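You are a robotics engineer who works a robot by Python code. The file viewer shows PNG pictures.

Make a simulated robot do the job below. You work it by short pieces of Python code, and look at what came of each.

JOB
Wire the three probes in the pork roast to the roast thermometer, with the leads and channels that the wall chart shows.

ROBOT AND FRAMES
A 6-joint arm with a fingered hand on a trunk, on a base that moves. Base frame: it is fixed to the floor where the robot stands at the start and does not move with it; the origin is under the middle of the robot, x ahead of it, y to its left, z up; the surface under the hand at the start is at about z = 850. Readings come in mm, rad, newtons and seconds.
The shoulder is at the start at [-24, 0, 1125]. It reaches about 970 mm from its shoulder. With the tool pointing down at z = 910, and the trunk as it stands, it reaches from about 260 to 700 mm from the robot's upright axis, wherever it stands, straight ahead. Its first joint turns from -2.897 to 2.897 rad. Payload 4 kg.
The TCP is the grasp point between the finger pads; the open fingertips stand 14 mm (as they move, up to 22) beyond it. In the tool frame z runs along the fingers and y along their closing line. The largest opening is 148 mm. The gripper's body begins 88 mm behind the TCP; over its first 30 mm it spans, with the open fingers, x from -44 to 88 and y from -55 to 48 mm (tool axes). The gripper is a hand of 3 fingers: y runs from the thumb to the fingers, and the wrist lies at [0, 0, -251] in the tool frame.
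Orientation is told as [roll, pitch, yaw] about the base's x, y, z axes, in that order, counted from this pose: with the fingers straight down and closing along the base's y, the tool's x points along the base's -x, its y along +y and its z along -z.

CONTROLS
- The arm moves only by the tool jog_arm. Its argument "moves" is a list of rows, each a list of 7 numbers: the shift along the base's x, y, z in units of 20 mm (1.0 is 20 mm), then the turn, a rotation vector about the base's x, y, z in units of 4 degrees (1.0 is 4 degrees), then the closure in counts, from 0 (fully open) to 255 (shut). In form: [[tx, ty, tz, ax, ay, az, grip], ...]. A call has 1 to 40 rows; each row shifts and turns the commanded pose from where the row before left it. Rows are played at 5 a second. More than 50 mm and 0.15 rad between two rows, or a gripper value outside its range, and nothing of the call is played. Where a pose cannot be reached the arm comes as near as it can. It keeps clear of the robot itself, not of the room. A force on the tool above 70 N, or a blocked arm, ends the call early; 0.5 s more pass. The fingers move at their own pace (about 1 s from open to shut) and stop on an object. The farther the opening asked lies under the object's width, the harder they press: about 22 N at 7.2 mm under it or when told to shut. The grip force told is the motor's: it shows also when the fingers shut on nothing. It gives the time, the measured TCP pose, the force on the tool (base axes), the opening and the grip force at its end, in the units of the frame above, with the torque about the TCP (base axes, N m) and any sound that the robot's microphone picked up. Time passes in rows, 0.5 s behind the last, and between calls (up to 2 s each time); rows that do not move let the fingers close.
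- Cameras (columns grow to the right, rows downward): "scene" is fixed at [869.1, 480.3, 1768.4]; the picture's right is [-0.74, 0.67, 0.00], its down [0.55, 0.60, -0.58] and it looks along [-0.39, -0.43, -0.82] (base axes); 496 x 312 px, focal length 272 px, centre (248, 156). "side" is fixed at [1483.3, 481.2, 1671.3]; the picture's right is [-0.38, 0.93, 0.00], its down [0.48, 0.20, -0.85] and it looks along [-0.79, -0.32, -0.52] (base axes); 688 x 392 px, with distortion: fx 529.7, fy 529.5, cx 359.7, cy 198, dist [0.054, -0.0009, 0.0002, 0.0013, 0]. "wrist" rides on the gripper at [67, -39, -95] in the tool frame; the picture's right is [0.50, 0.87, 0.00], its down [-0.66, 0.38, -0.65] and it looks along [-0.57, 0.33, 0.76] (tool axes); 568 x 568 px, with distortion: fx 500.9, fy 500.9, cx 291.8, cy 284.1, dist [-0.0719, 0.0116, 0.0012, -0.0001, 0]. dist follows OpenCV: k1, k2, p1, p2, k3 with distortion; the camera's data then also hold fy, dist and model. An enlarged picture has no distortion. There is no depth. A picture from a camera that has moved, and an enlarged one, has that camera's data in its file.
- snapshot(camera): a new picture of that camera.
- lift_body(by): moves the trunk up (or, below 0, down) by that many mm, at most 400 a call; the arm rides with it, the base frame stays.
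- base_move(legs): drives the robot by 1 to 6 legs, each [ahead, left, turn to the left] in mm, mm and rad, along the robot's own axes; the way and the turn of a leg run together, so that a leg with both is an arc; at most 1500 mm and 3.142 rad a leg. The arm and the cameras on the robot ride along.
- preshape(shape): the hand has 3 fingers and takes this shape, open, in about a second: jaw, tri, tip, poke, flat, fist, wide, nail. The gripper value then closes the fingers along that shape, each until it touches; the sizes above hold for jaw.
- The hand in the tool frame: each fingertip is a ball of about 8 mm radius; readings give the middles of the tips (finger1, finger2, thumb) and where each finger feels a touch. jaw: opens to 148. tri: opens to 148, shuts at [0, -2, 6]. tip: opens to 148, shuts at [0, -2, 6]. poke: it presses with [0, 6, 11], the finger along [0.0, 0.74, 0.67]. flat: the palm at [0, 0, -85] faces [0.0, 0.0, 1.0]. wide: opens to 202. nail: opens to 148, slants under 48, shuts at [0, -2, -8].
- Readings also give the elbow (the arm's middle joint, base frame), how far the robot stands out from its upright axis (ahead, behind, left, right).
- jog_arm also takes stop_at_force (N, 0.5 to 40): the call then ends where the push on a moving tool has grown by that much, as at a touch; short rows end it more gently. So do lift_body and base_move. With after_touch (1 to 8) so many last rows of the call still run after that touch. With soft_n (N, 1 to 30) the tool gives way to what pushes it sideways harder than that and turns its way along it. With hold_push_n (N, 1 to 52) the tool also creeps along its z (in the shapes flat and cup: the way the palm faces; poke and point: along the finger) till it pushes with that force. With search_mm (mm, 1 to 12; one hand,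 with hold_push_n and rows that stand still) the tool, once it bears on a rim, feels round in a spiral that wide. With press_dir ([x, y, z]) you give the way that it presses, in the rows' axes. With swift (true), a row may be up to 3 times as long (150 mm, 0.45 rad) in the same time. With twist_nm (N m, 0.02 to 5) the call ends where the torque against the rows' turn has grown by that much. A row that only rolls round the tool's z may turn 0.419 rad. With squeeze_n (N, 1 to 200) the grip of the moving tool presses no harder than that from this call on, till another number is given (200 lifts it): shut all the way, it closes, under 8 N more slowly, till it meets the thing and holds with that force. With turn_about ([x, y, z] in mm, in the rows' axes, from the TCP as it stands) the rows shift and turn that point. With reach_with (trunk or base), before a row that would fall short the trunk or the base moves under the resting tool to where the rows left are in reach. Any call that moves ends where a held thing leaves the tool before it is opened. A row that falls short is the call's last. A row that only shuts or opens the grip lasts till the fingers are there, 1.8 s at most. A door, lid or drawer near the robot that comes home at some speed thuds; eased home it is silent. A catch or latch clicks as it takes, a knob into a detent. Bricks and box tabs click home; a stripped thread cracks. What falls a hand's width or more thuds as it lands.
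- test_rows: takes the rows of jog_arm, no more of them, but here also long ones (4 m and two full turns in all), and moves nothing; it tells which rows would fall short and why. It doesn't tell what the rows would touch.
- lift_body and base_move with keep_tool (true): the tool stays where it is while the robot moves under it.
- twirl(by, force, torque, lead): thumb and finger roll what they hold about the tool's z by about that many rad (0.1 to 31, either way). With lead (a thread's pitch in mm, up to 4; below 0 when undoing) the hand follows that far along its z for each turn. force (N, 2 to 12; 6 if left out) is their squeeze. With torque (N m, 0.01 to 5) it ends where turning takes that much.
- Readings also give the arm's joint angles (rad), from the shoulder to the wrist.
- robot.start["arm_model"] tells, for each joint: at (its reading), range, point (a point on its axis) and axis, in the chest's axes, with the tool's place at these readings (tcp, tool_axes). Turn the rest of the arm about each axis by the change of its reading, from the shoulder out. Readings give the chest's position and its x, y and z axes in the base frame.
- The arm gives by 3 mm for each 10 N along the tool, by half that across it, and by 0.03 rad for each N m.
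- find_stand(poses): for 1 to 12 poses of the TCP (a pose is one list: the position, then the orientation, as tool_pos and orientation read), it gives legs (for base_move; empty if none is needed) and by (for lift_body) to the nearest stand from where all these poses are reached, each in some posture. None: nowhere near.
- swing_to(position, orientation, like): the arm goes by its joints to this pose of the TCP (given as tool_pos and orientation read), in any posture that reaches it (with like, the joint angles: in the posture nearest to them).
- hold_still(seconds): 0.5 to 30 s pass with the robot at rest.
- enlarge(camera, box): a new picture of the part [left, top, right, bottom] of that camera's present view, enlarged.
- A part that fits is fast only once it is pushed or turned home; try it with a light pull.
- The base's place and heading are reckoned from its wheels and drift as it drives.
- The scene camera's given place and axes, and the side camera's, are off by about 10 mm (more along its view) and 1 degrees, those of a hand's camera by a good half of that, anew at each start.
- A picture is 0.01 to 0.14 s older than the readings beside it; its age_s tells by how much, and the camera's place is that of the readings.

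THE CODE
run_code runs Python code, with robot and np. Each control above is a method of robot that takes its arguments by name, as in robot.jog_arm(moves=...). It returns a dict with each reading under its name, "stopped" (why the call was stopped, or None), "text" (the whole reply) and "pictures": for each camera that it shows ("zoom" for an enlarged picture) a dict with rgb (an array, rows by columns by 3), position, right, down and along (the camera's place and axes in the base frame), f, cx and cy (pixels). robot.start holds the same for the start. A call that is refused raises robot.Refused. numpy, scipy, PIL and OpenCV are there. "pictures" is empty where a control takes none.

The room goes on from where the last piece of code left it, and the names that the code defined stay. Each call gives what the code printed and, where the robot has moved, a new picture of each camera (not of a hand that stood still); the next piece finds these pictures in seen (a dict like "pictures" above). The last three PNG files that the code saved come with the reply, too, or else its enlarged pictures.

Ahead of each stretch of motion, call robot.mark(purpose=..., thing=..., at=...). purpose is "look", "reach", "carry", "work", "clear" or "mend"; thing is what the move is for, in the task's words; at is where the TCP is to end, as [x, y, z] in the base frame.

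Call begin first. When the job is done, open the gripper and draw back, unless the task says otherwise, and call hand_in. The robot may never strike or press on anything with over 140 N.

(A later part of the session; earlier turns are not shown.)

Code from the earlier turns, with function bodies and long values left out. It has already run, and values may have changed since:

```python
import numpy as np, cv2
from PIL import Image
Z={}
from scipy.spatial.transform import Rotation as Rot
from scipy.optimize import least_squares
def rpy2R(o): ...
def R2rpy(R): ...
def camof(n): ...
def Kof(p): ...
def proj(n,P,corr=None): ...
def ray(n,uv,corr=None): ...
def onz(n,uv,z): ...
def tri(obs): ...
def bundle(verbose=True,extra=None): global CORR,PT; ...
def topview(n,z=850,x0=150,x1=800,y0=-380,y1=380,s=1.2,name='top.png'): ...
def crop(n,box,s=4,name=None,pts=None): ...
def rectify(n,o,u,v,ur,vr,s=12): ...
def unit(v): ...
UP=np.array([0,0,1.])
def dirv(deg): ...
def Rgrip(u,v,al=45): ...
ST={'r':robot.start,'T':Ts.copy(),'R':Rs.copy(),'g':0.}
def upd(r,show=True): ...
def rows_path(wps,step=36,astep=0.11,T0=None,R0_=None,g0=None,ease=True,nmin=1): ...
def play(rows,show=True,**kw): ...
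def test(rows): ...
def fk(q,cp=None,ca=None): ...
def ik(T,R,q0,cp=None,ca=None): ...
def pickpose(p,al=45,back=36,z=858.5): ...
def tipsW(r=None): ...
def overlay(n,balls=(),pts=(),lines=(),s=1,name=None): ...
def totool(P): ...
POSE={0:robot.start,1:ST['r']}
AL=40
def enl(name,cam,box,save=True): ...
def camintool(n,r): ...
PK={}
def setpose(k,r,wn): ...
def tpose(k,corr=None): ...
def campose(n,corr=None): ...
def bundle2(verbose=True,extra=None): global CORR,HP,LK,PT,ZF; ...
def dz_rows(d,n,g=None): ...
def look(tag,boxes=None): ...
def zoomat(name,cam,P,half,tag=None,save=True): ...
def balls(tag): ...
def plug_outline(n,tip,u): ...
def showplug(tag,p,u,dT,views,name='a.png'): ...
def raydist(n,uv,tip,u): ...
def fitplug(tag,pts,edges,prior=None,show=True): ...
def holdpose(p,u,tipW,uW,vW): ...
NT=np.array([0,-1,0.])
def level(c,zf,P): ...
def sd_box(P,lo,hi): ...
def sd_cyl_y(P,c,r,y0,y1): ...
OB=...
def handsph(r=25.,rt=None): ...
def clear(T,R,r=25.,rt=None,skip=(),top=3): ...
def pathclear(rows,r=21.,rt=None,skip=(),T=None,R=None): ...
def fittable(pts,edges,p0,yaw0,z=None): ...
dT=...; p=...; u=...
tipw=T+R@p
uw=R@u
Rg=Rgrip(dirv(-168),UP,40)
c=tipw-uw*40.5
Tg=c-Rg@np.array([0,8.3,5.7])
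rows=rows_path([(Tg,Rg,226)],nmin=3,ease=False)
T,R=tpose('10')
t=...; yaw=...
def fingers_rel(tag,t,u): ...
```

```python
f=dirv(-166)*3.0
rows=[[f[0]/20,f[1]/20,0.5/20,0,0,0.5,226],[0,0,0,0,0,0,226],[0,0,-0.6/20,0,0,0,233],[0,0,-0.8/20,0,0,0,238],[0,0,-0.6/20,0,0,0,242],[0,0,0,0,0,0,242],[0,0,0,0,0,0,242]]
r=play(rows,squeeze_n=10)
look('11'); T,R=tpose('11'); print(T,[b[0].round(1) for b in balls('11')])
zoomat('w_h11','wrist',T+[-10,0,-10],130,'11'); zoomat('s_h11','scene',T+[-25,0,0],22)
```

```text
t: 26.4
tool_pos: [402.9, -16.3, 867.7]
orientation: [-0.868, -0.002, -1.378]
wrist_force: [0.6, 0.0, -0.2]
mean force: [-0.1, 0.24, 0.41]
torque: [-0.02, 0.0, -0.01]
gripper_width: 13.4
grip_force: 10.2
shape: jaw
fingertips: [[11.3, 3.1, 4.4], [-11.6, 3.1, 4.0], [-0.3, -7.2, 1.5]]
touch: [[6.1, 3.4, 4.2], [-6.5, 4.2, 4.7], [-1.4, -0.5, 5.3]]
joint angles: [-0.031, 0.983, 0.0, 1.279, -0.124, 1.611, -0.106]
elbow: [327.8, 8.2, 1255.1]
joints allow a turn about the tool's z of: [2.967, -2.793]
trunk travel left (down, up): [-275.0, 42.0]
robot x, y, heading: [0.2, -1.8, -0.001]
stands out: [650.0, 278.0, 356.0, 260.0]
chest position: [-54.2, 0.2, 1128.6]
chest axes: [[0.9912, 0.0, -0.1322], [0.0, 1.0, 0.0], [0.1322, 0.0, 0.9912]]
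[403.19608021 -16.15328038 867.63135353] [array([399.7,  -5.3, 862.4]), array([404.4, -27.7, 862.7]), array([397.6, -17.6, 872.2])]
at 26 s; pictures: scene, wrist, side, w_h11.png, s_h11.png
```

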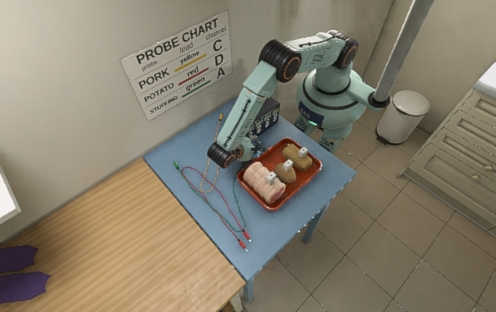

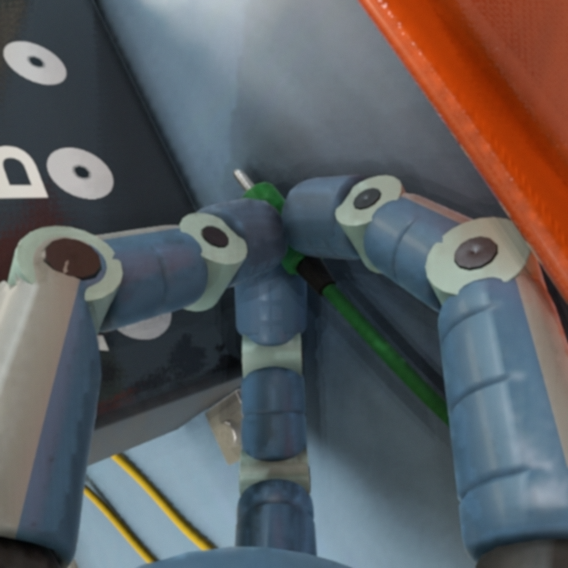

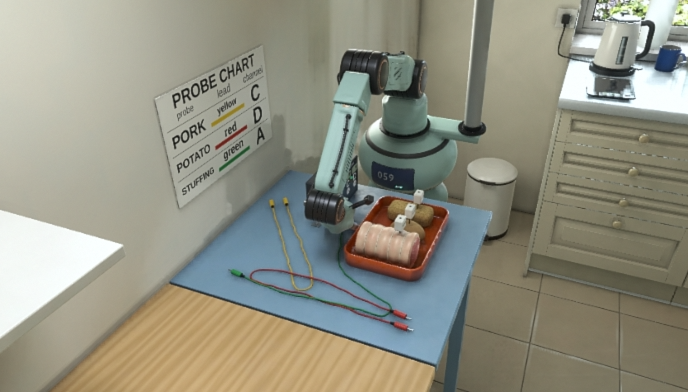

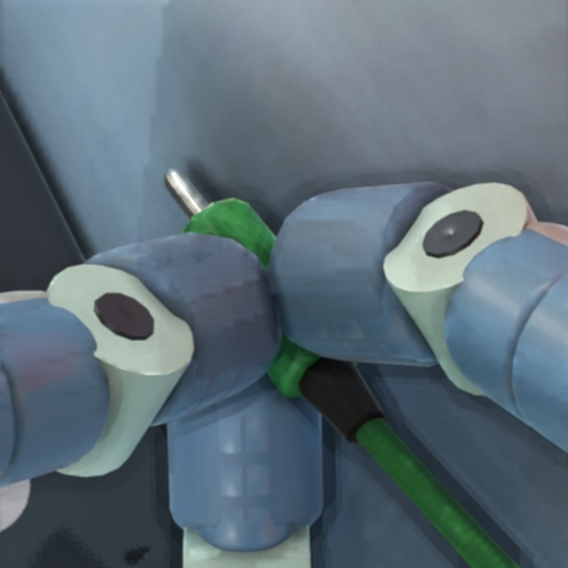

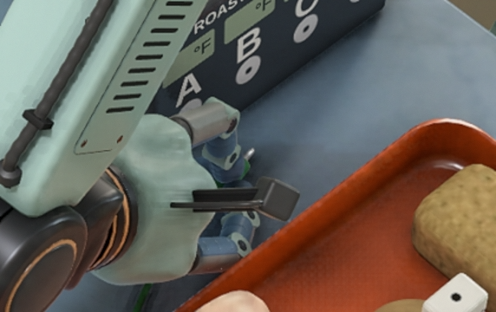

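```python
p,u,dT=fitplug('11',[('w_h11',(170,172),0),('w_h11',(369,430),51.5),('s_h11',(253,150),0)],
  [('w_h11',(260,214),6),('w_h11',(274,378),6),('w_h11',(182,203),1.75),('w_h11',(198,190),1.75)])
def gripinfo(tag,p,u):
    T,R=tpose(tag); vt=unit(np.cross([1,0,0.],u)); vt*=-np.sign(vt[1])
    for f in POSE[tag]['fingertips']:
        d=np.array(f)-p; print('  back',round(-d@u,1),'up',round(d@vt,1),'side',round(d@np.cross(u,vt),1))
gripinfo('11',p,u)
showplug('11',p,u,dT,[('w_h11',1),('s_h11',4)])
ST['T'],ST['R']=tpose('11')
Tg,Rg=holdpose(p,u,PT['A']-NT*11,NT,UP); print(Tg,R2rpy(Rg))
Ra=Rot.from_rotvec([0,0,np.radians(14)]).as_matrix()@ST['R']; Rb=Rot.from_rotvec([0,0,np.radians(-32)]).as_matrix()@Rg
rows=rows_path([(ST['T']+[0,0,14],None,None),(ST['T']+[-2,2,42],None,None),([396,-6,932],Ra,None),([394,-4,932],Rb,None),(Tg+[0,0,12],Rg,None),(Tg,Rg,None)],step=14,astep=.09)
print(len(rows),pathclear(rows,13,8)); test(rows)
```

```text
tip [ -2.  -15.3  36.7] u [-0.033 -0.594  0.804] alpha 36.5 side -1.9 dT [ 0.1  0.2 -0.2] cost 5.2 sd [0.9 0.3 1.7] [1.1 1.4]
  back 37.4 up 4.4 side 12.1
  back 37.0 up 4.6 side -10.8
  back 33.2 up 14.4 side 0.6
[393.78011874  -1.71820621 899.52676502] [-0.93410943  0.         -0.03293927]
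clearance [(2.1, 'tray', 'f1mid', 0), (2.3, 'tray', 'f1mid', 1), (4.6, 'therm', 'f2dist', 2), (5.4, 'therm', 'f2dist', 3), (10.2, 'therm', 'f2dist', 4), (16.0, 'therm', 'f2dist', 5), (20.0, 'therm', 'f2dist', 6), (21.9, 'pork', 'palm', 7), (20.3, 'pork', 'palm', 8), (21.0, 'pork', 'palm', 9), (22.1, 'pork', 'palm', 10), (23.0, 'pork', 'palm', 11), (23.2, 'probe_pork', 'wrist', 12), (21.9, 'probe_pork', 'wrist', 13), (23.1, 'probe_pork', 'wrist', 14), (25.7, 'pork', 'f2prox', 15), (24.4, 'tray', 'f1mid', 16), (20.4, 'tray', 'f1mid', 17), (16.2, 'probe_potato', 'wrist', 18), (9.3, 'tray', 'f1mid', 19), (4.0, 'tray', 'f1mid', 20)]
21 (2.1, 'tray', 'f1mid', 0)
every row is in reach
fingertips at the last pose, as now bent (base frame): [[383.0, -3.0, 894.0], [405.0, -4.0, 894.0], [394.0, -8.0, 904.0]]
at 26 s; pictures: scene, wrist, side, a.png
```

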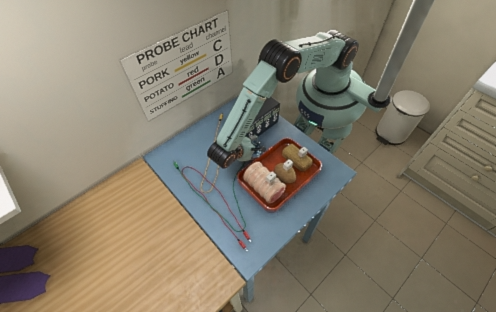

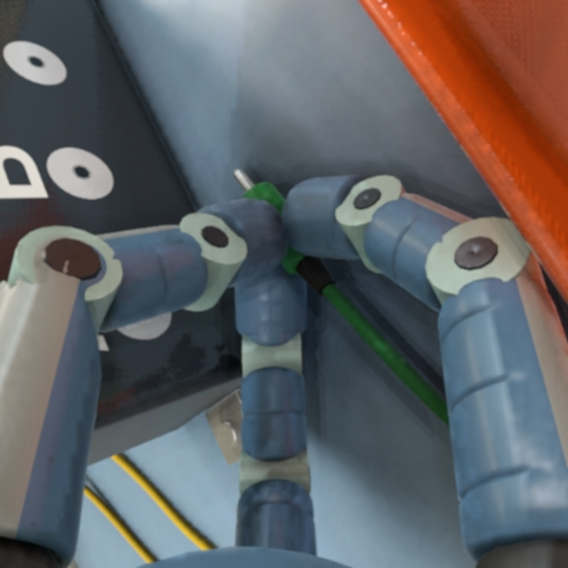

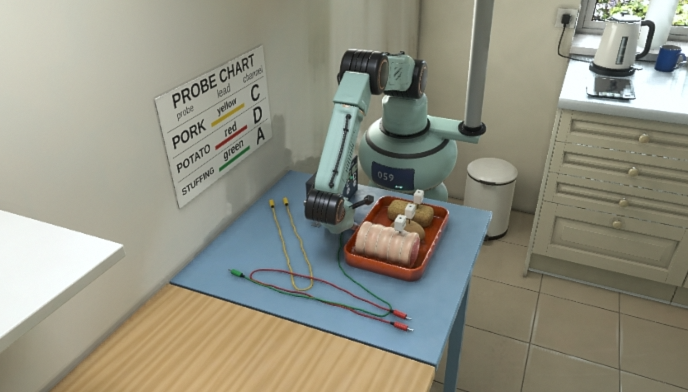

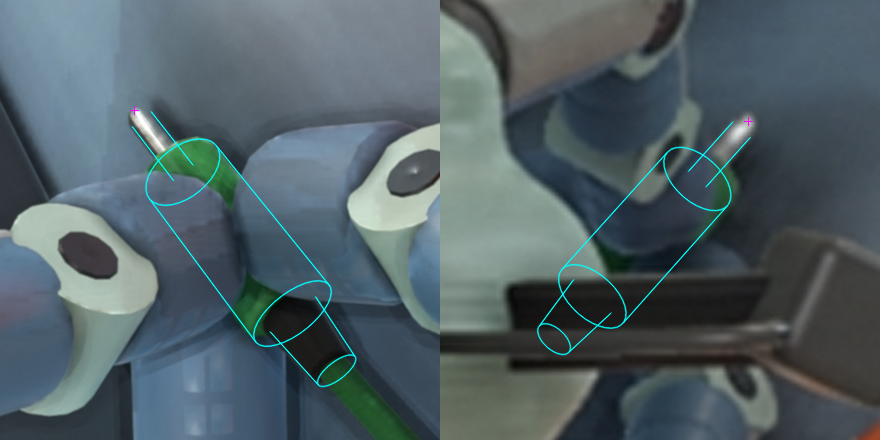

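```python
Tg,Rg=holdpose(p,u,PT['A']-NT*9+[0,0,1.5],NT,UP)
rows=rows_path([(ST['T']+[0,0,14],None,None),(ST['T']+[-2,2,42],None,None),([396,-6,932],Ra,None),([394,-4,932],Rb,None),(Tg+[0,0,12],Rg,None),(Tg,Rg,None)],step=14,astep=.10)
robot.mark(purpose='carry',thing='green lead, first plug to channel A',at=list(map(float,Tg)))
r=play(rows)
look('12')
zoomat('sd_h12','side',PT['A']+[0,25,5],28,'12'); zoomat('w_h12','wrist',PT['A']+[0,28,0],130,'12'); zoomat('s_h12','scene',PT['A']+[0,20,0],24)
```

```text
t: 29.5
tool_pos: [395.0, -5.9, 930.8]
orientation: [-0.932, -0.002, -0.645]
wrist_force: [0.3, -0.9, 0.1]
torque: [0.0, -0.01, 0.01]
gripper_width: 10.7
grip_force: 9.8
shape: jaw
fingertips: [[9.8, 2.5, 3.7], [-10.3, 1.6, 3.9], [0.4, -5.9, 1.7]]
touch: [[4.7, 5.2, 9.5], [-6.1, 4.0, 9.2], -]
joint angles: [-0.279, 0.775, 0.0, 1.569, -0.531, 1.517, -0.361]
elbow: [284.2, 80.7, 1327.7]
joints allow a turn about the tool's z of: [3.316, -2.618]
trunk travel left (down, up): [-275.0, 42.0]
robot x, y, heading: [0.3, -1.9, -0.001]
stands out: [583.0, 278.0, 356.0, 260.0]
chest position: [-54.0, 0.1, 1128.7]
chest axes: [[0.9912, 0.0, -0.1324], [0.0, 1.0, 0.0001], [0.1324, -0.0001, 0.9912]]
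stopped in row 14: the held thing left the tool; the commanded pose is now the measured one
STOPPED stopped in row 14: the held thing left the tool; the commanded pose is now the measured one
at 30 s; pictures: scene, wrist, side, sd_h12.png, w_h12.png, s_h12.png
```

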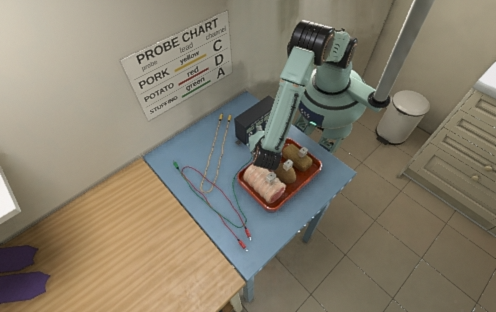

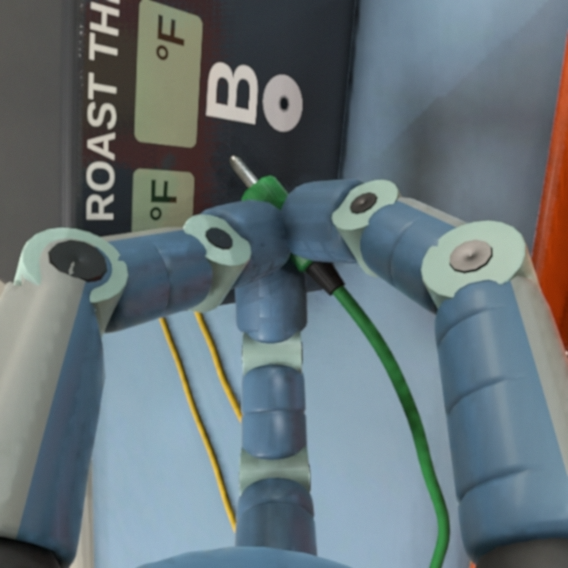

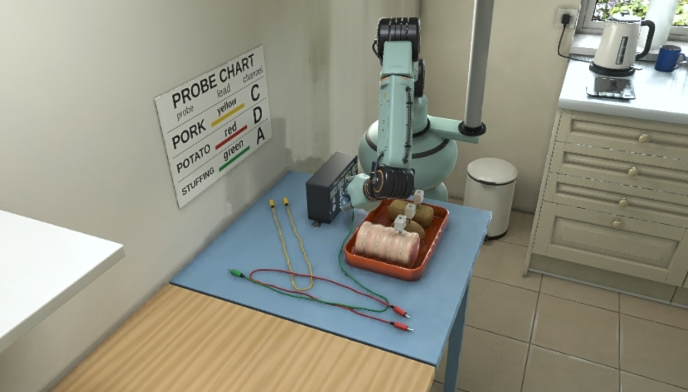

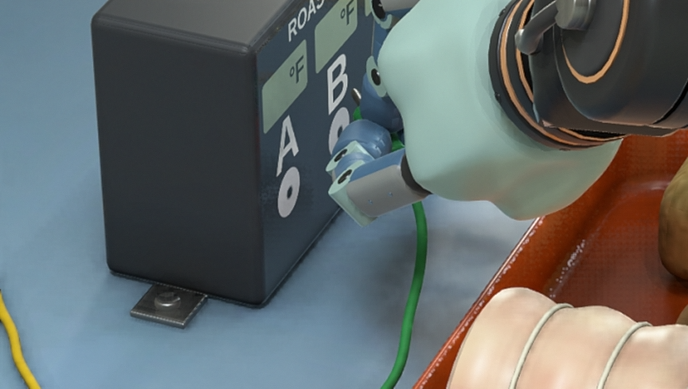

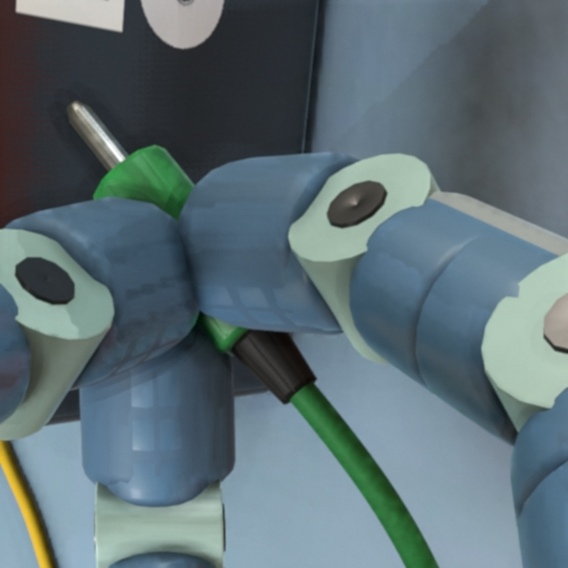

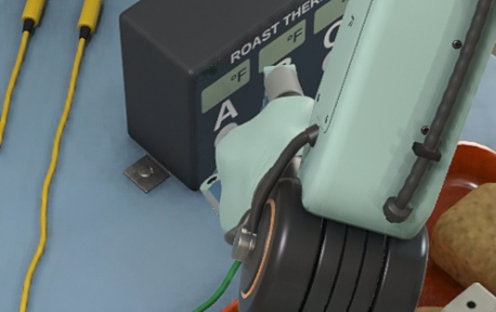

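```python
ST['T'],ST['R']=tpose('12')
Rg=Rgrip(dirv(-148),UP,39); Tg=np.array([484,-46,864.])-Rg@np.array([0,2,3.8])
Rm=Rgrip(dirv(-146),UP,38)
rows=rows_path([([455,-14,925],Rm,None),(Tg+[0,3,14],Rg,None),(Tg,Rg,None)],step=34,astep=.14,ease=False)
print(len(rows),pathclear(rows,12,7)); test(rows)
T=ST['T'].copy();R=ST['R'].copy()
for w in rows:
    T=T+np.array(w[:3])*20; R=Rot.from_rotvec(np.radians(np.array(w[3:6])*4)).as_matrix()@R; print((T+R@p).round(0),np.round(w[:3],2))
```

```text
clearance [(10.3, 'pork', 'palm', 0), (9.6, 'pork', 'f1prox', 1), (4.0, 'pork', 'f1prox', 2), (14.3, 'pork', 'f1prox', 3), (10.2, 'pork', 'cam', 4)]
5 (4.0, 'pork', 'f1prox', 2)
every row is in reach
fingertips at the last pose, as now bent (base frame): [[479.0, -37.0, 863.0], [489.0, -54.0, 864.0], [481.0, -48.0, 872.0]]
[395. -36. 920.] [ 1.29 -0.07 -0.05]
[414. -36. 917.] [ 1.13 -0.19 -0.14]
[432. -41. 910.] [ 0.99 -0.34 -0.33]
[451. -57. 886.] [ 0.94 -0.86 -1.2 ]
[454. -67. 857.] [ 0.19 -0.5  -1.46]
at 30 s; pictures: scene, wrist, side
```

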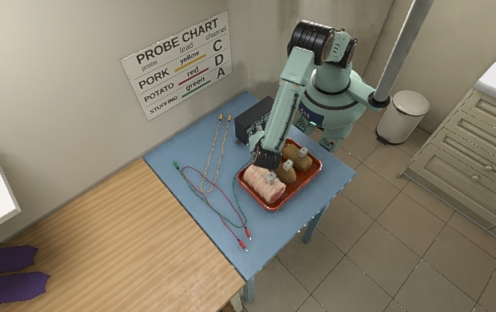

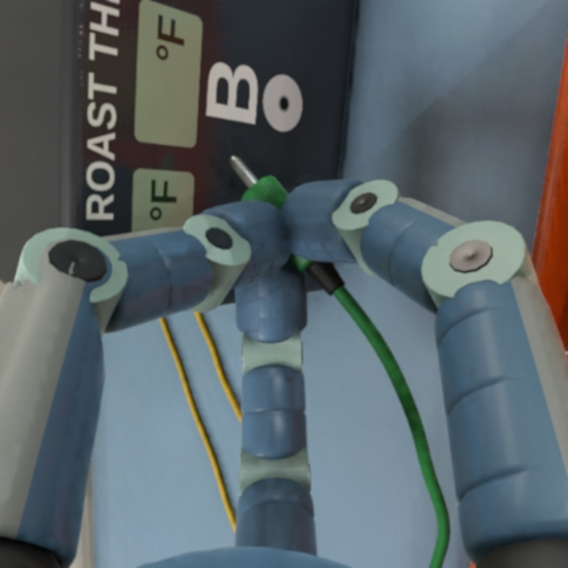

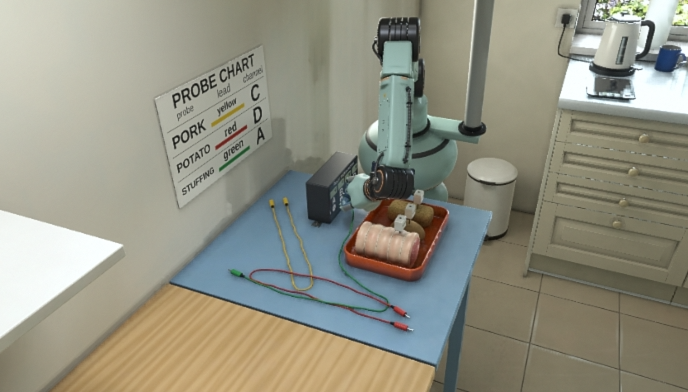

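```python
Tg=Tg+[0,0,1.5]
rows=rows_path([([448,-16,934],Rm,None),([477,-42,905],Rg,None),(Tg+[0,0,7],Rg,None)],step=34,astep=.14,ease=False)+dz_rows([0,0,-7],1)
print(len(rows),pathclear(rows,12,7))
robot.mark(purpose='mend',thing='slipping green plug',at=list(map(float,Tg)))
r=play(rows)
look('13'); T,R=tpose('13'); print(T,[b[0].round(1) for b in balls('13')])
zoomat('w_h13','wrist',T+[-10,-5,-10],130,'13'); zoomat('sd_h13','side',T,30)
```

```text
clearance [(14.2, 'pork', 'palm', 0), (16.3, 'pork', 'palm', 1), (13.5, 'pork', 'f1prox', 2), (23.1, 'pork', 'f1prox', 3), (16.9, 'pork', 'cam', 4), (11.4, 'pork', 'cam', 5)]
6 (11.4, 'pork', 'cam', 5)
t: 31.2
tool_pos: [486.1, -44.3, 869.5]
orientation: [-0.893, 0.0, -1.01]
wrist_force: [-0.1, 0.1, -0.1]
torque: [0.03, -0.02, 0.02]
gripper_width: 10.8
grip_force: 10.2
shape: jaw
fingertips: [[9.8, 2.5, 3.7], [-10.3, 1.6, 3.9], [0.4, -5.9, 1.7]]
touch: [[4.9, 3.8, 9.3], [-5.9, 4.1, 8.4], -]
joint angles: [-0.087, 1.164, 0.0, 0.873, -0.38, 1.792, -0.391]
elbow: [341.3, 30.4, 1190.6]
joints allow a turn about the tool's z of: [3.316, -2.618]
trunk travel left (down, up): [-275.0, 42.0]
robot x, y, heading: [0.2, -1.8, -0.001]
stands out: [714.0, 278.0, 356.0, 260.0]
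chest position: [-54.3, 0.1, 1128.6]
chest axes: [[0.9912, 0.0, -0.1321], [0.0, 1.0, 0.0001], [0.1321, -0.0001, 0.9912]]
[485.67643184 -44.3447334  869.21469838] [array([479.4, -36.8, 864.9]), array([489.4, -54.2, 865.5]), array([481.2, -46.7, 872.7])]
at 32 s; pictures: scene, wrist, side, w_h13.png, sd_h13.png
```

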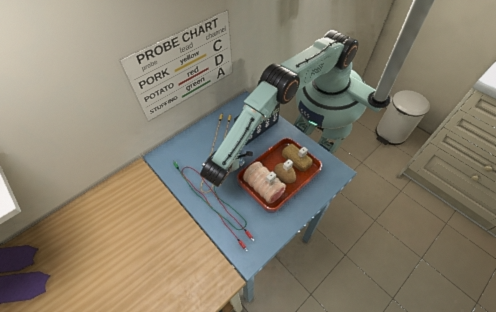

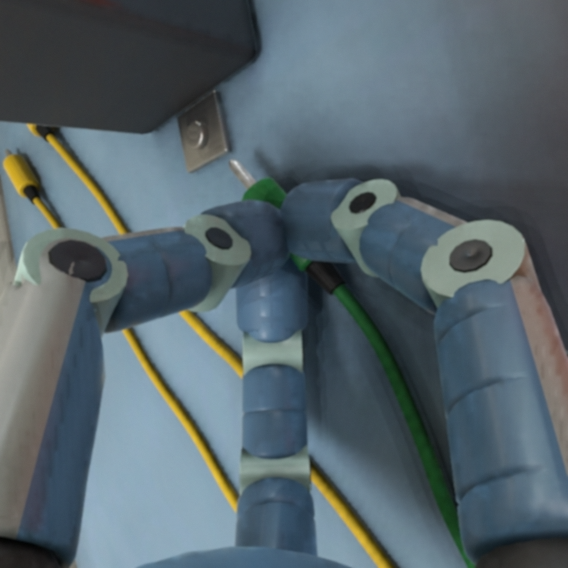

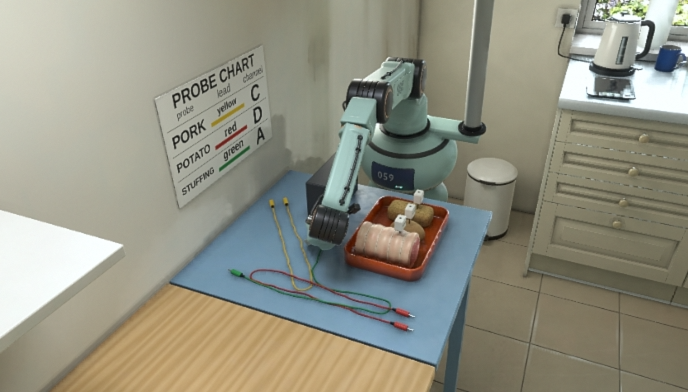

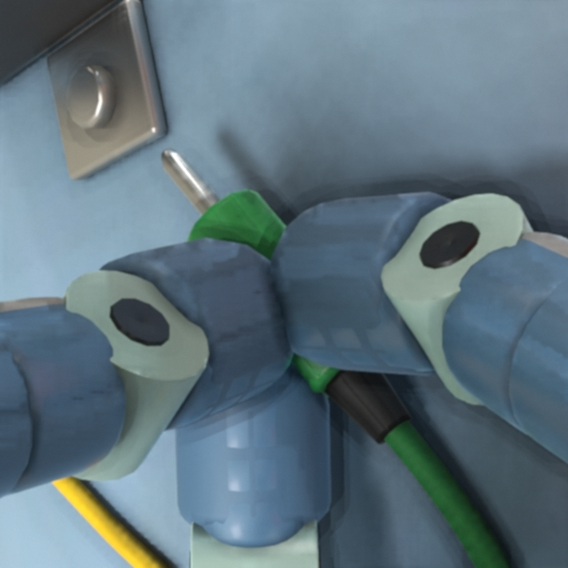

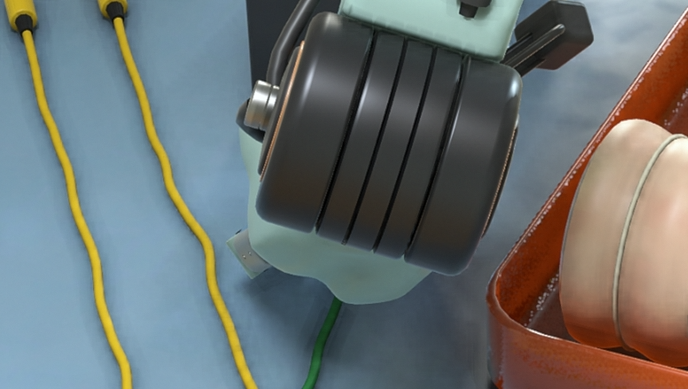

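```python
r=play([[0,0,0.3/20,0,0,0,227],[0,0,0,0,0,0,227]])
look('14'); T,R=tpose('14'); print(T,[b[0].round(1) for b in balls('14')])
zoomat('w_h14','wrist',T+[-10,-5,-10],130,'14')
```

```text
t: 33.2
tool_pos: [486.3, -44.1, 869.7]
orientation: [-0.89, -0.001, -1.01]
wrist_force: [1.2, -0.4, -0.3]
torque: [-0.01, 0.01, 0.01]
gripper_width: 15.6
grip_force: 0.1
shape: jaw
fingertips: [[15.0, 8.3, 6.4], [-13.9, 8.6, 5.8], [0.0, -16.0, 6.3]]
joint angles: [-0.087, 1.162, 0.0, 0.874, -0.382, 1.791, -0.389]
elbow: [343.3, 29.9, 1190.1]
joints allow a turn about the tool's z of: [3.316, -2.618]
trunk travel left (down, up): [-275.0, 42.0]
robot x, y, heading: [0.2, -1.8, -0.001]
stands out: [714.0, 278.0, 356.0, 260.0]
chest position: [-54.2, 0.2, 1128.6]
chest axes: [[0.9912, 0.0, -0.1323], [0.0, 1.0, 0.0], [0.1323, 0.0, 0.9912]]
[485.87479698 -44.12875162 869.34329215] [array([478.1, -31.3, 858.8]), array([494.1, -55.4, 859. ]), array([473.2, -52.1, 877.8])]
at 34 s; pictures: scene, wrist, side, w_h14.png
```

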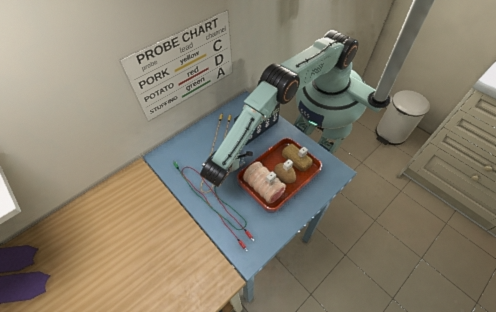

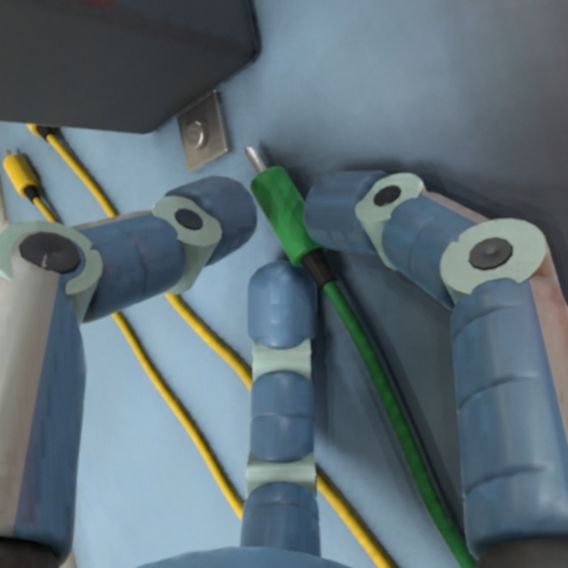

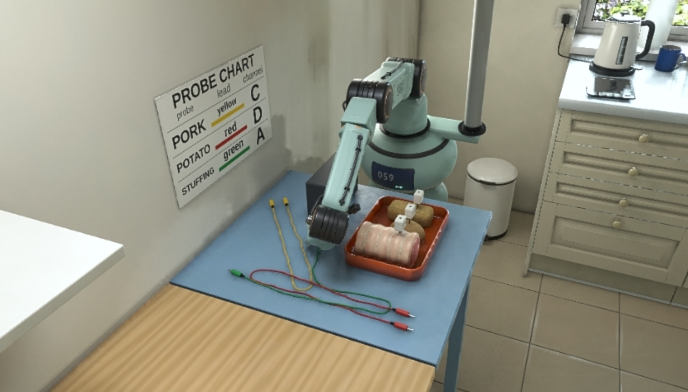

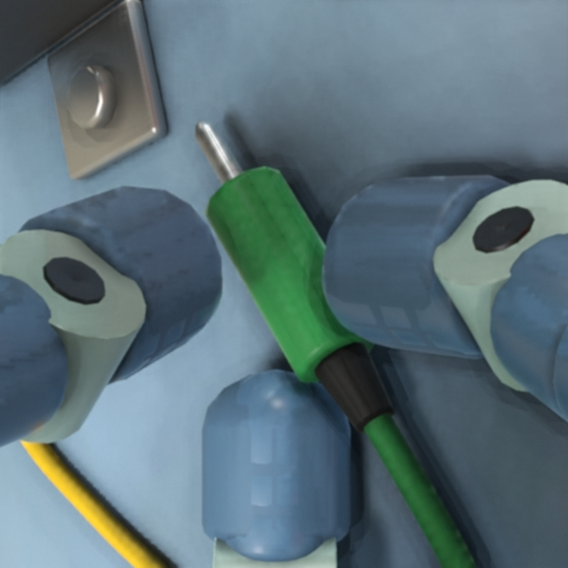

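```python
t,yaw=fittable([('w_h14',(200,123),0),('w_h14',(377,421),51.5)],[('w_h14',(305,212),6),('w_h14',(235,270),6),('w_h14',(290,362),6)],T+[-35,-20,0],-150)
fingers_rel('14',t,dirv(yaw)); print('hand yaw',np.degrees(np.arctan2(R[1,2],R[0,2])))
```

```text
tip [ 448.8  -61.2 -156.1] cost 0.5
  back 38.9 left -15.4 up 2.3
  back 43.7 left 13.1 up 2.6
  back 26.0 left 1.6 up 21.3
hand yaw -147.7085838799631
at 34 s; pictures: none, as the robot has not moved
```

```python
ST['T'],ST['R']=tpose('14')
Rg=Rgrip(dirv(yaw+1),UP,39.5); c=t-dirv(yaw)*37.8; c[2]=858.9
Tg=c-Rg@np.array([0,8.45,6.1]); print(Tg-T,clear(Tg,Rg,16.5))
rows=rows_path([(Tg,Rg,227)],nmin=2,ease=False)
rows+=[[0,0,-0.9/20,0,0,0,233],[0,0,-0.9/20,0,0,0,238],[0,0,0,0,0,0,243],[0,0,0,0,0,0,243],[0,0,0,0,0,0,243]]
r=play(rows,squeeze_n=5)
look('15'); T,R=tpose('15'); print(T,[b[0].round(1) for b in balls('15')])
zoomat('w_h15','wrist',T+[-10,-5,-10],130,'15')
```

```text
[-3.13947476 -2.02967166 -0.04298728] [(12.8, 'pork', 'cam'), (19.6, 'tray', 'f1prox'), (30.5, 'tab', 'tdist')]
t: 45.0
tool_pos: [482.2, -46.7, 868.8]
orientation: [-0.877, 0.001, -1.133]
wrist_force: [-0.2, -0.9, -0.3]
mean force: [0.13, -0.23, 0.05]
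torque: [0.02, 0.01, 0.0]
gripper_width: 14.1
grip_force: 4.7
shape: jaw
fingertips: [[12.2, 5.1, 4.7], [-11.3, 4.1, 5.0], [0.1, -10.7, 2.5]]
touch: [[5.5, 6.3, 6.1], [-4.6, 5.8, 6.4], -]
joint angles: [-0.051, 1.176, 0.0, 0.838, -0.307, 1.822, -0.332]
elbow: [346.5, 18.3, 1187.6]
joints allow a turn about the tool's z of: [3.316, -2.618]
trunk travel left (down, up): [-275.0, 42.0]
robot x, y, heading: [0.2, -1.8, -0.001]
stands out: [719.0, 278.0, 356.0, 260.0]
chest position: [-54.2, 0.2, 1128.6]
chest axes: [[0.9912, 0.0, -0.1322], [0.0, 1.0, 0.0], [0.1322, 0.0, 0.9912]]
[482.20847295 -46.71881852 868.37540925] [array([476.7, -35.8, 861.5]), array([485.9, -57.5, 862. ]), array([474.2, -50.4, 875. ])]
at 45 s; pictures: scene, wrist, side, w_h15.png
```

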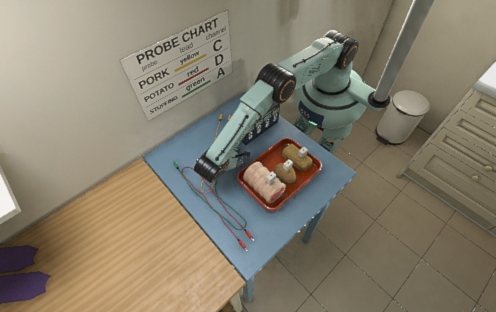

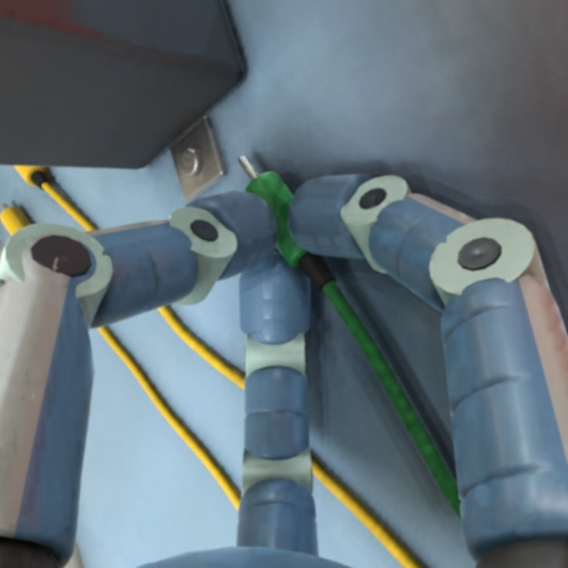

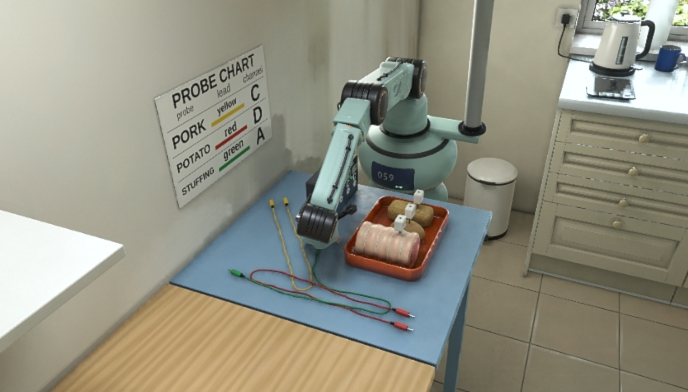

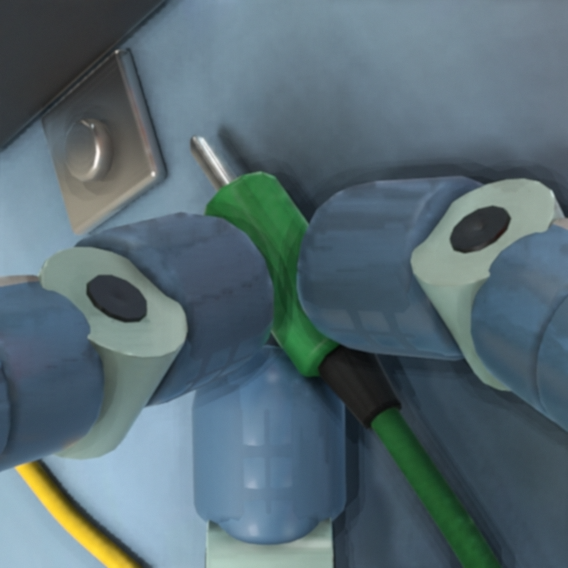

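```python
def fitplug(tag,pts,edges,prior=None,show=True,sa=.2):
    T,R=tpose(tag); a=np.radians(AL); ft_=np.array(POSE[tag]['fingertips']); mid=ft_[:2].mean(0)
    p0=np.array([0,-15,35.]) if prior is None else prior[0]; u0=np.array([0,-np.sin(a),np.cos(a)]) if prior is None else prior[1]
    e1=np.array([1.,0,0]); e2=np.cross(u0,e1); E=[]
    def un(x): return x[:3],unit(u0+x[3]*e1+x[4]*e2),x[5:8]
    def res(x):
        p,u,dT=un(x); r=[]
        for n,uv,s in pts:
            Q=T+R@(p-u*s)+(0 if n in PK else dT); e=(proj(n,Q)-uv)*np.linalg.norm(Q-Z[n]['position'])/Z[n]['f']; r+=list(e/(.2 if n in PK else .35))
        for n,uv,rad in E:
            r.append((raydist(n,uv,T+R@p+(0 if n in PK else dT),R@u)-rad)/(.2 if n in PK else .25))
        q=p+u*((mid-p)@u+2); r.append((q[0]-mid[0])/.6)
        return np.array(r+list(dT/.7)+list(x[3:5]/sa))
    s=least_squares(res,np.concatenate([p0,np.zeros(5)])); p,u,dT=un(s.x)
    for n,uv,rad in edges: E.append((n,uv,rad*np.sign(raydist(n,uv,T+R@p+(0 if n in PK else dT),R@u))))
    s=least_squares(res,s.x); p,u,dT=un(s.x)
    sd=np.sqrt(np.diag(np.linalg.inv(s.jac.T@s.jac)))
    if show: print('tip',p.round(1),'u',u.round(3),'alpha',np.degrees(np.arctan2(-u[1],u[2])).round(1),'side',np.degrees(np.arcsin(u[0])).round(1),'dT',dT.round(1),'cost',round(s.cost,1),'sd',sd[:3].round(1),np.degrees(sd[3:5]).round(1))
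    return p,u,dT
p,u,dT=fitplug('15',[('w_h15',(195,138),0),('w_h15',(383,417),51.5)],[('w_h15',(298,206),6),('w_h15',(288,358),6),('w_h15',(208,172),1.75),('w_h15',(222,160),1.75)],sa=.03)
gripinfo('15',p,u); print(T+R@p,T+R@(p-42*u))
showplug('15',p,u,dT,[('w_h15',1)])
ST['T'],ST['R']=tpose('15')
Tg,Rg=holdpose(p,u,PT['A']-NT*9+[0,0,1.],NT,UP); print(Tg,R2rpy(Rg))
Ra=Rot.from_rotvec([0,0,np.radians(6)]).as_matrix()@ST['R']; Rb=Rot.from_rotvec([0,0,np.radians(-28)]).as_matrix()@Rg
rows=rows_path([(ST['T']+[0,0,14],None,None),([466,-26,925],Ra,None),([425,-6,936],Rb,None),(Tg+[2,0,16],Rg,None),(Tg,Rg,None)],step=24,astep=.12)
print(len(rows),pathclear(rows,13,10))
def tippath(rows,p):
    T=ST['T'].copy();R=ST['R'].copy(); o=[]
    for w in rows:
        T=T+np.array(w[:3])*20; R=Rot.from_rotvec(np.radians(np.array(w[3:6])*4)).as_matrix()@R; Q=(T+R@p)[None]
        o.append(min((round(float(f(Q)[0]),0),k) for k,f in OB.items()))
    print('tip',o)
tippath(rows,p)
```

```text
tip [  2.5 -16.1  37.6] u [ 0.052 -0.603  0.796] alpha 37.1 side 3.0 dT [0. 0. 0.] cost 10.2 sd [0.4 0.2 0.7] [0.5 0.7]
  back 38.5 up 2.9 side 11.7
  back 38.8 up 3.6 side -11.8
  back 31.3 up 16.9 side -0.8
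[445.66200319 -61.0759686  856.70090642] [484.52847497 -45.27615226 858.64079709]
[394.96728089  -2.67153892 900.86227441] [-0.92309237  0.          0.05173848]
clearance [(19.1, 'pork', 'cam', 0), (24.9, 'tray', 'f1mid', 1), (21.2, 'pork', 'f1prox', 2), (13.9, 'pork', 'f1prox', 3), (11.1, 'pork', 'f1prox', 4), (14.8, 'pork', 'palm', 5), (14.7, 'pork', 'palm', 6), (17.8, 'pork', 'palm', 7), (20.9, 'pork', 'f2prox', 8), (19.6, 'pork', 'f2prox', 9), (20.3, 'pork', 'f2prox', 10), (22.5, 'pork', 'f2prox', 11), (23.7, 'probe_potato', 'wrist', 12), (14.7, 'tray', 'f2mid', 13), (5.8, 'tray', 'f2mid', 14)]
15 (5.8, 'tray', 'f2mid', 14)
tip [(15.0, 'tab'), (26.0, 'tab'), (19.0, 'therm'), (13.0, 'therm'), (11.0, 'therm'), (10.0, 'therm'), (11.0, 'therm'), (11.0, 'therm'), (11.0, 'therm'), (10.0, 'therm'), (9.0, 'therm'), (9.0, 'therm'), (9.0, 'therm'), (9.0, 'therm'), (9.0, 'therm')]
at 45 s; pictures: a.png
```

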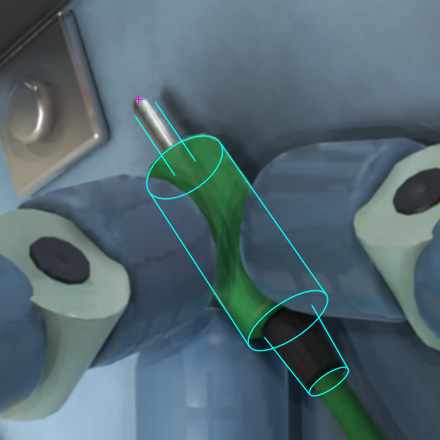

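```python
robot.mark(purpose='carry',thing='green lead, first plug to channel A',at=list(map(float,Tg)))
r=play(rows_path([(ST['T']+[0,0,14],None,None),([476,-36,905],None,None)],step=14))
look('16'); zoomat('w_h16','wrist',tpose('16')[0]+[-10,-5,-10],130,'16')
```

```text
t: 46.8
tool_pos: [475.4, -36.4, 904.5]
orientation: [-0.874, 0.003, -1.132]
wrist_force: [0.6, 1.0, 0.0]
torque: [0.0, -0.03, -0.02]
gripper_width: 14.1
grip_force: 5.2
shape: jaw
fingertips: [[12.2, 5.1, 4.7], [-11.3, 4.1, 5.0], [0.1, -10.7, 2.5]]
touch: [[5.7, 5.5, 6.3], [-5.4, 5.6, 5.7], -]
joint angles: [-0.068, 1.084, 0.0, 0.925, -0.297, 1.831, -0.318]
elbow: [339.3, 24.6, 1220.0]
joints allow a turn about the tool's z of: [3.316, -2.618]
trunk travel left (down, up): [-275.0, 42.0]
robot x, y, heading: [0.2, -1.8, -0.001]
stands out: [712.0, 278.0, 356.0, 260.0]
chest position: [-54.4, 0.2, 1128.6]
chest axes: [[0.9912, 0.0, -0.1321], [0.0, 1.0, 0.0], [0.1321, 0.0, 0.9912]]
at 47 s; pictures: scene, wrist, side, w_h16.png
```

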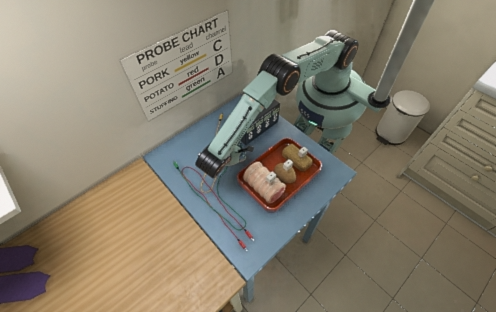

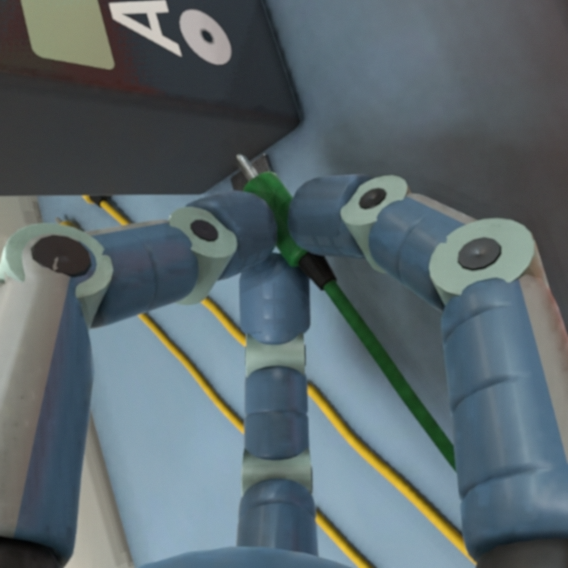

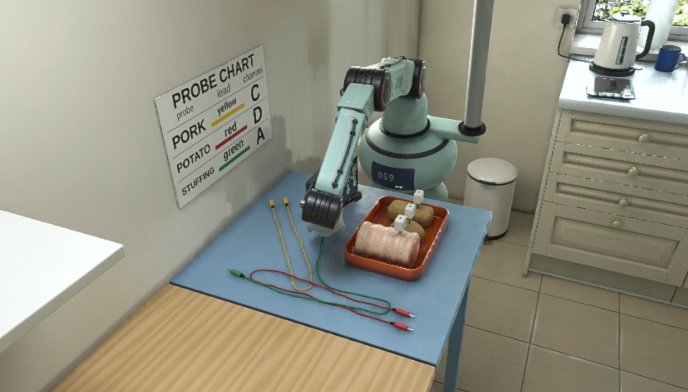

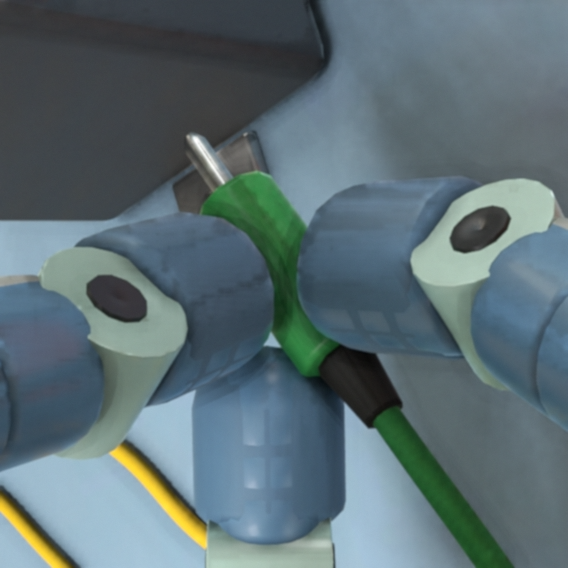

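```python
ST['T'],ST['R']=tpose('16')
u=unit(u+[0,-.02,-.015]); p=p+[0,-.6,-.4]
Tg,Rg=holdpose(p,u,PT['A']-NT*9+[0,0,.5],NT,UP)
rows=rows_path([([464,-25,928],Ra,None),([425,-6,936],Rb,None),(Tg+[2,0,16],Rg,None),(Tg,Rg,None)],step=24,astep=.12)
print(len(rows),pathclear(rows,13,10)); tippath(rows,p)
r=play(rows)
look('17')
zoomat('sd_h17','side',PT['A']+[0,25,5],28,'17'); zoomat('w_h17','wrist',PT['A']+[0,30,0],130,'17'); zoomat('s_h17','scene',PT['A']+[0,20,0],24)
```

```text
clearance [(21.2, 'pork', 'f1prox', 0), (16.6, 'pork', 'f1prox', 1), (12.4, 'pork', 'f1prox', 2), (15.8, 'pork', 'f1prox', 3), (15.1, 'pork', 'palm', 4), (17.2, 'pork', 'palm', 5), (21.0, 'pork', 'palm', 6), (19.9, 'pork', 'f2prox', 7), (20.6, 'pork', 'f2prox', 8), (22.8, 'pork', 'f2prox', 9), (24.7, 'tray', 'f2mid', 10), (15.6, 'tray', 'f2mid', 11), (6.6, 'tray', 'f2mid', 12)]
13 (6.6, 'tray', 'f2mid', 12)
tip [(17.0, 'therm'), (14.0, 'therm'), (11.0, 'therm'), (11.0, 'therm'), (11.0, 'therm'), (11.0, 'therm'), (11.0, 'therm'), (10.0, 'therm'), (9.0, 'therm'), (9.0, 'therm'), (9.0, 'therm'), (9.0, 'therm'), (9.0, 'therm')]
t: 52.1
tool_pos: [395.5, -2.6, 900.7]
orientation: [-0.906, -0.001, 0.045]
wrist_force: [0.3, -0.6, 0.7]
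torque: [-0.01, 0.0, -0.03]
gripper_width: 14.3
grip_force: 4.9
shape: jaw
fingertips: [[12.2, 5.1, 4.7], [-11.1, 2.7, 4.6], [0.1, -10.7, 2.5]]
touch: [[6.1, 5.3, 6.8], [-5.2, 5.7, 6.1], -]
joint angles: [-0.435, 0.667, 0.0, 1.976, -1.0, 1.133, -0.365]
elbow: [248.4, 111.5, 1361.8]
joints allow a turn about the tool's z of: [3.316, -2.618]
trunk travel left (down, up): [-275.0, 42.0]
robot x, y, heading: [0.2, -1.8, -0.001]
stands out: [448.0, 278.0, 357.0, 260.0]
chest position: [-54.2, 0.3, 1128.6]
chest axes: [[0.9912, 0.0, -0.1323], [0.0, 1.0, -0.0001], [0.1323, 0.0001, 0.9912]]
at 53 s; pictures: scene, wrist, side, sd_h17.png, w_h17.png, s_h17.png
```

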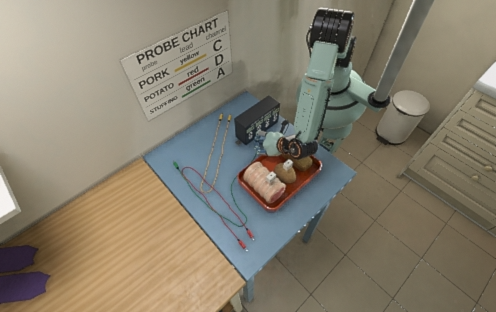

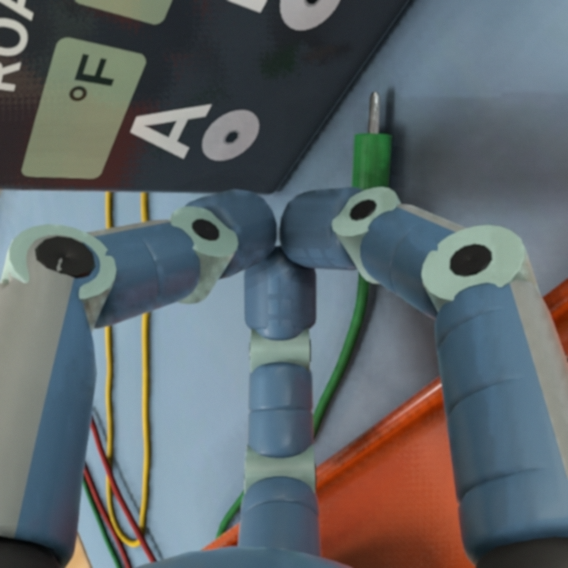

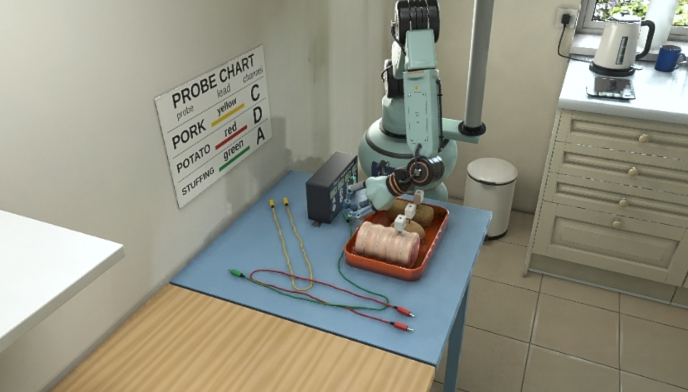

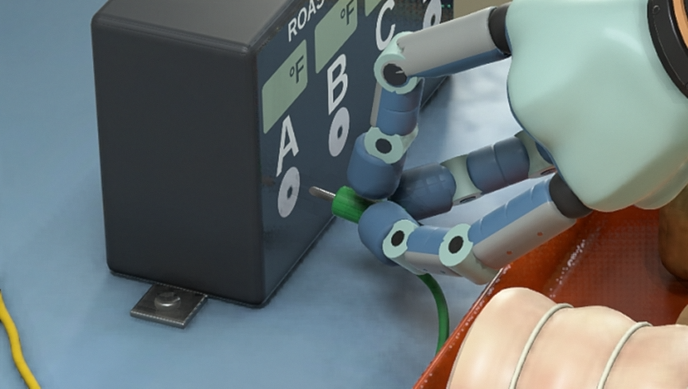

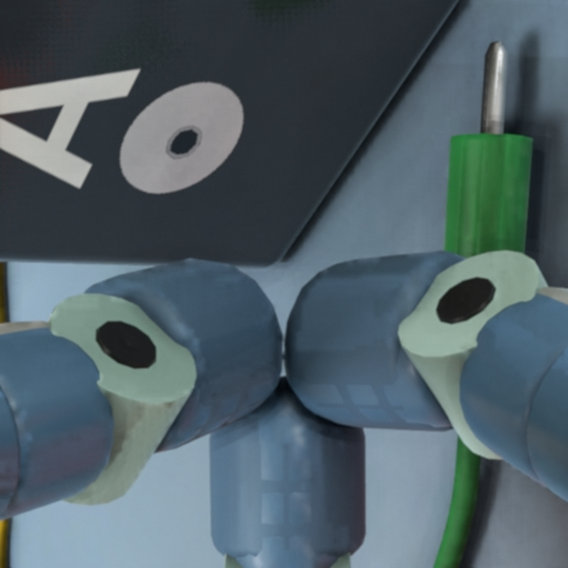

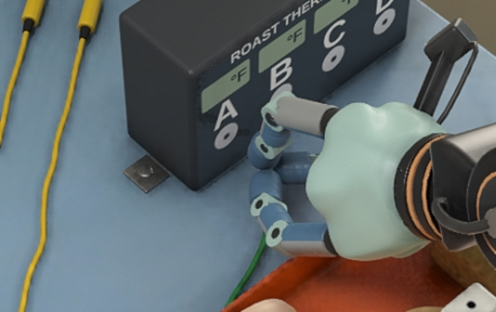

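```python
Z['w_17b']=seen['wrist']; PK['w_17b']='17'
Image.fromarray(np.hstack([crop(n,(170,110,430,400),2) for n in ('w_16','w_17','w_17b')])).save('a.png')
crop('sd_h17',(260,130,500,330),4,'b.png')
print(Z['w_17'].get('age_s'),Z['sd_h17'].get('age_s'))
t=onz('w_h17',(496,42),ZF); j=onz('w_h17',(488,250),ZF); print(t,j,np.degrees(np.arctan2(*(t-j)[[1,0]])))
```

```text
0.017 0.037
[361.3413138  -39.26739628 856.49016219] [382.86722529 -18.24790535 856.49016219] -135.68196299809762
at 53 s; pictures: a.png, b.png
```

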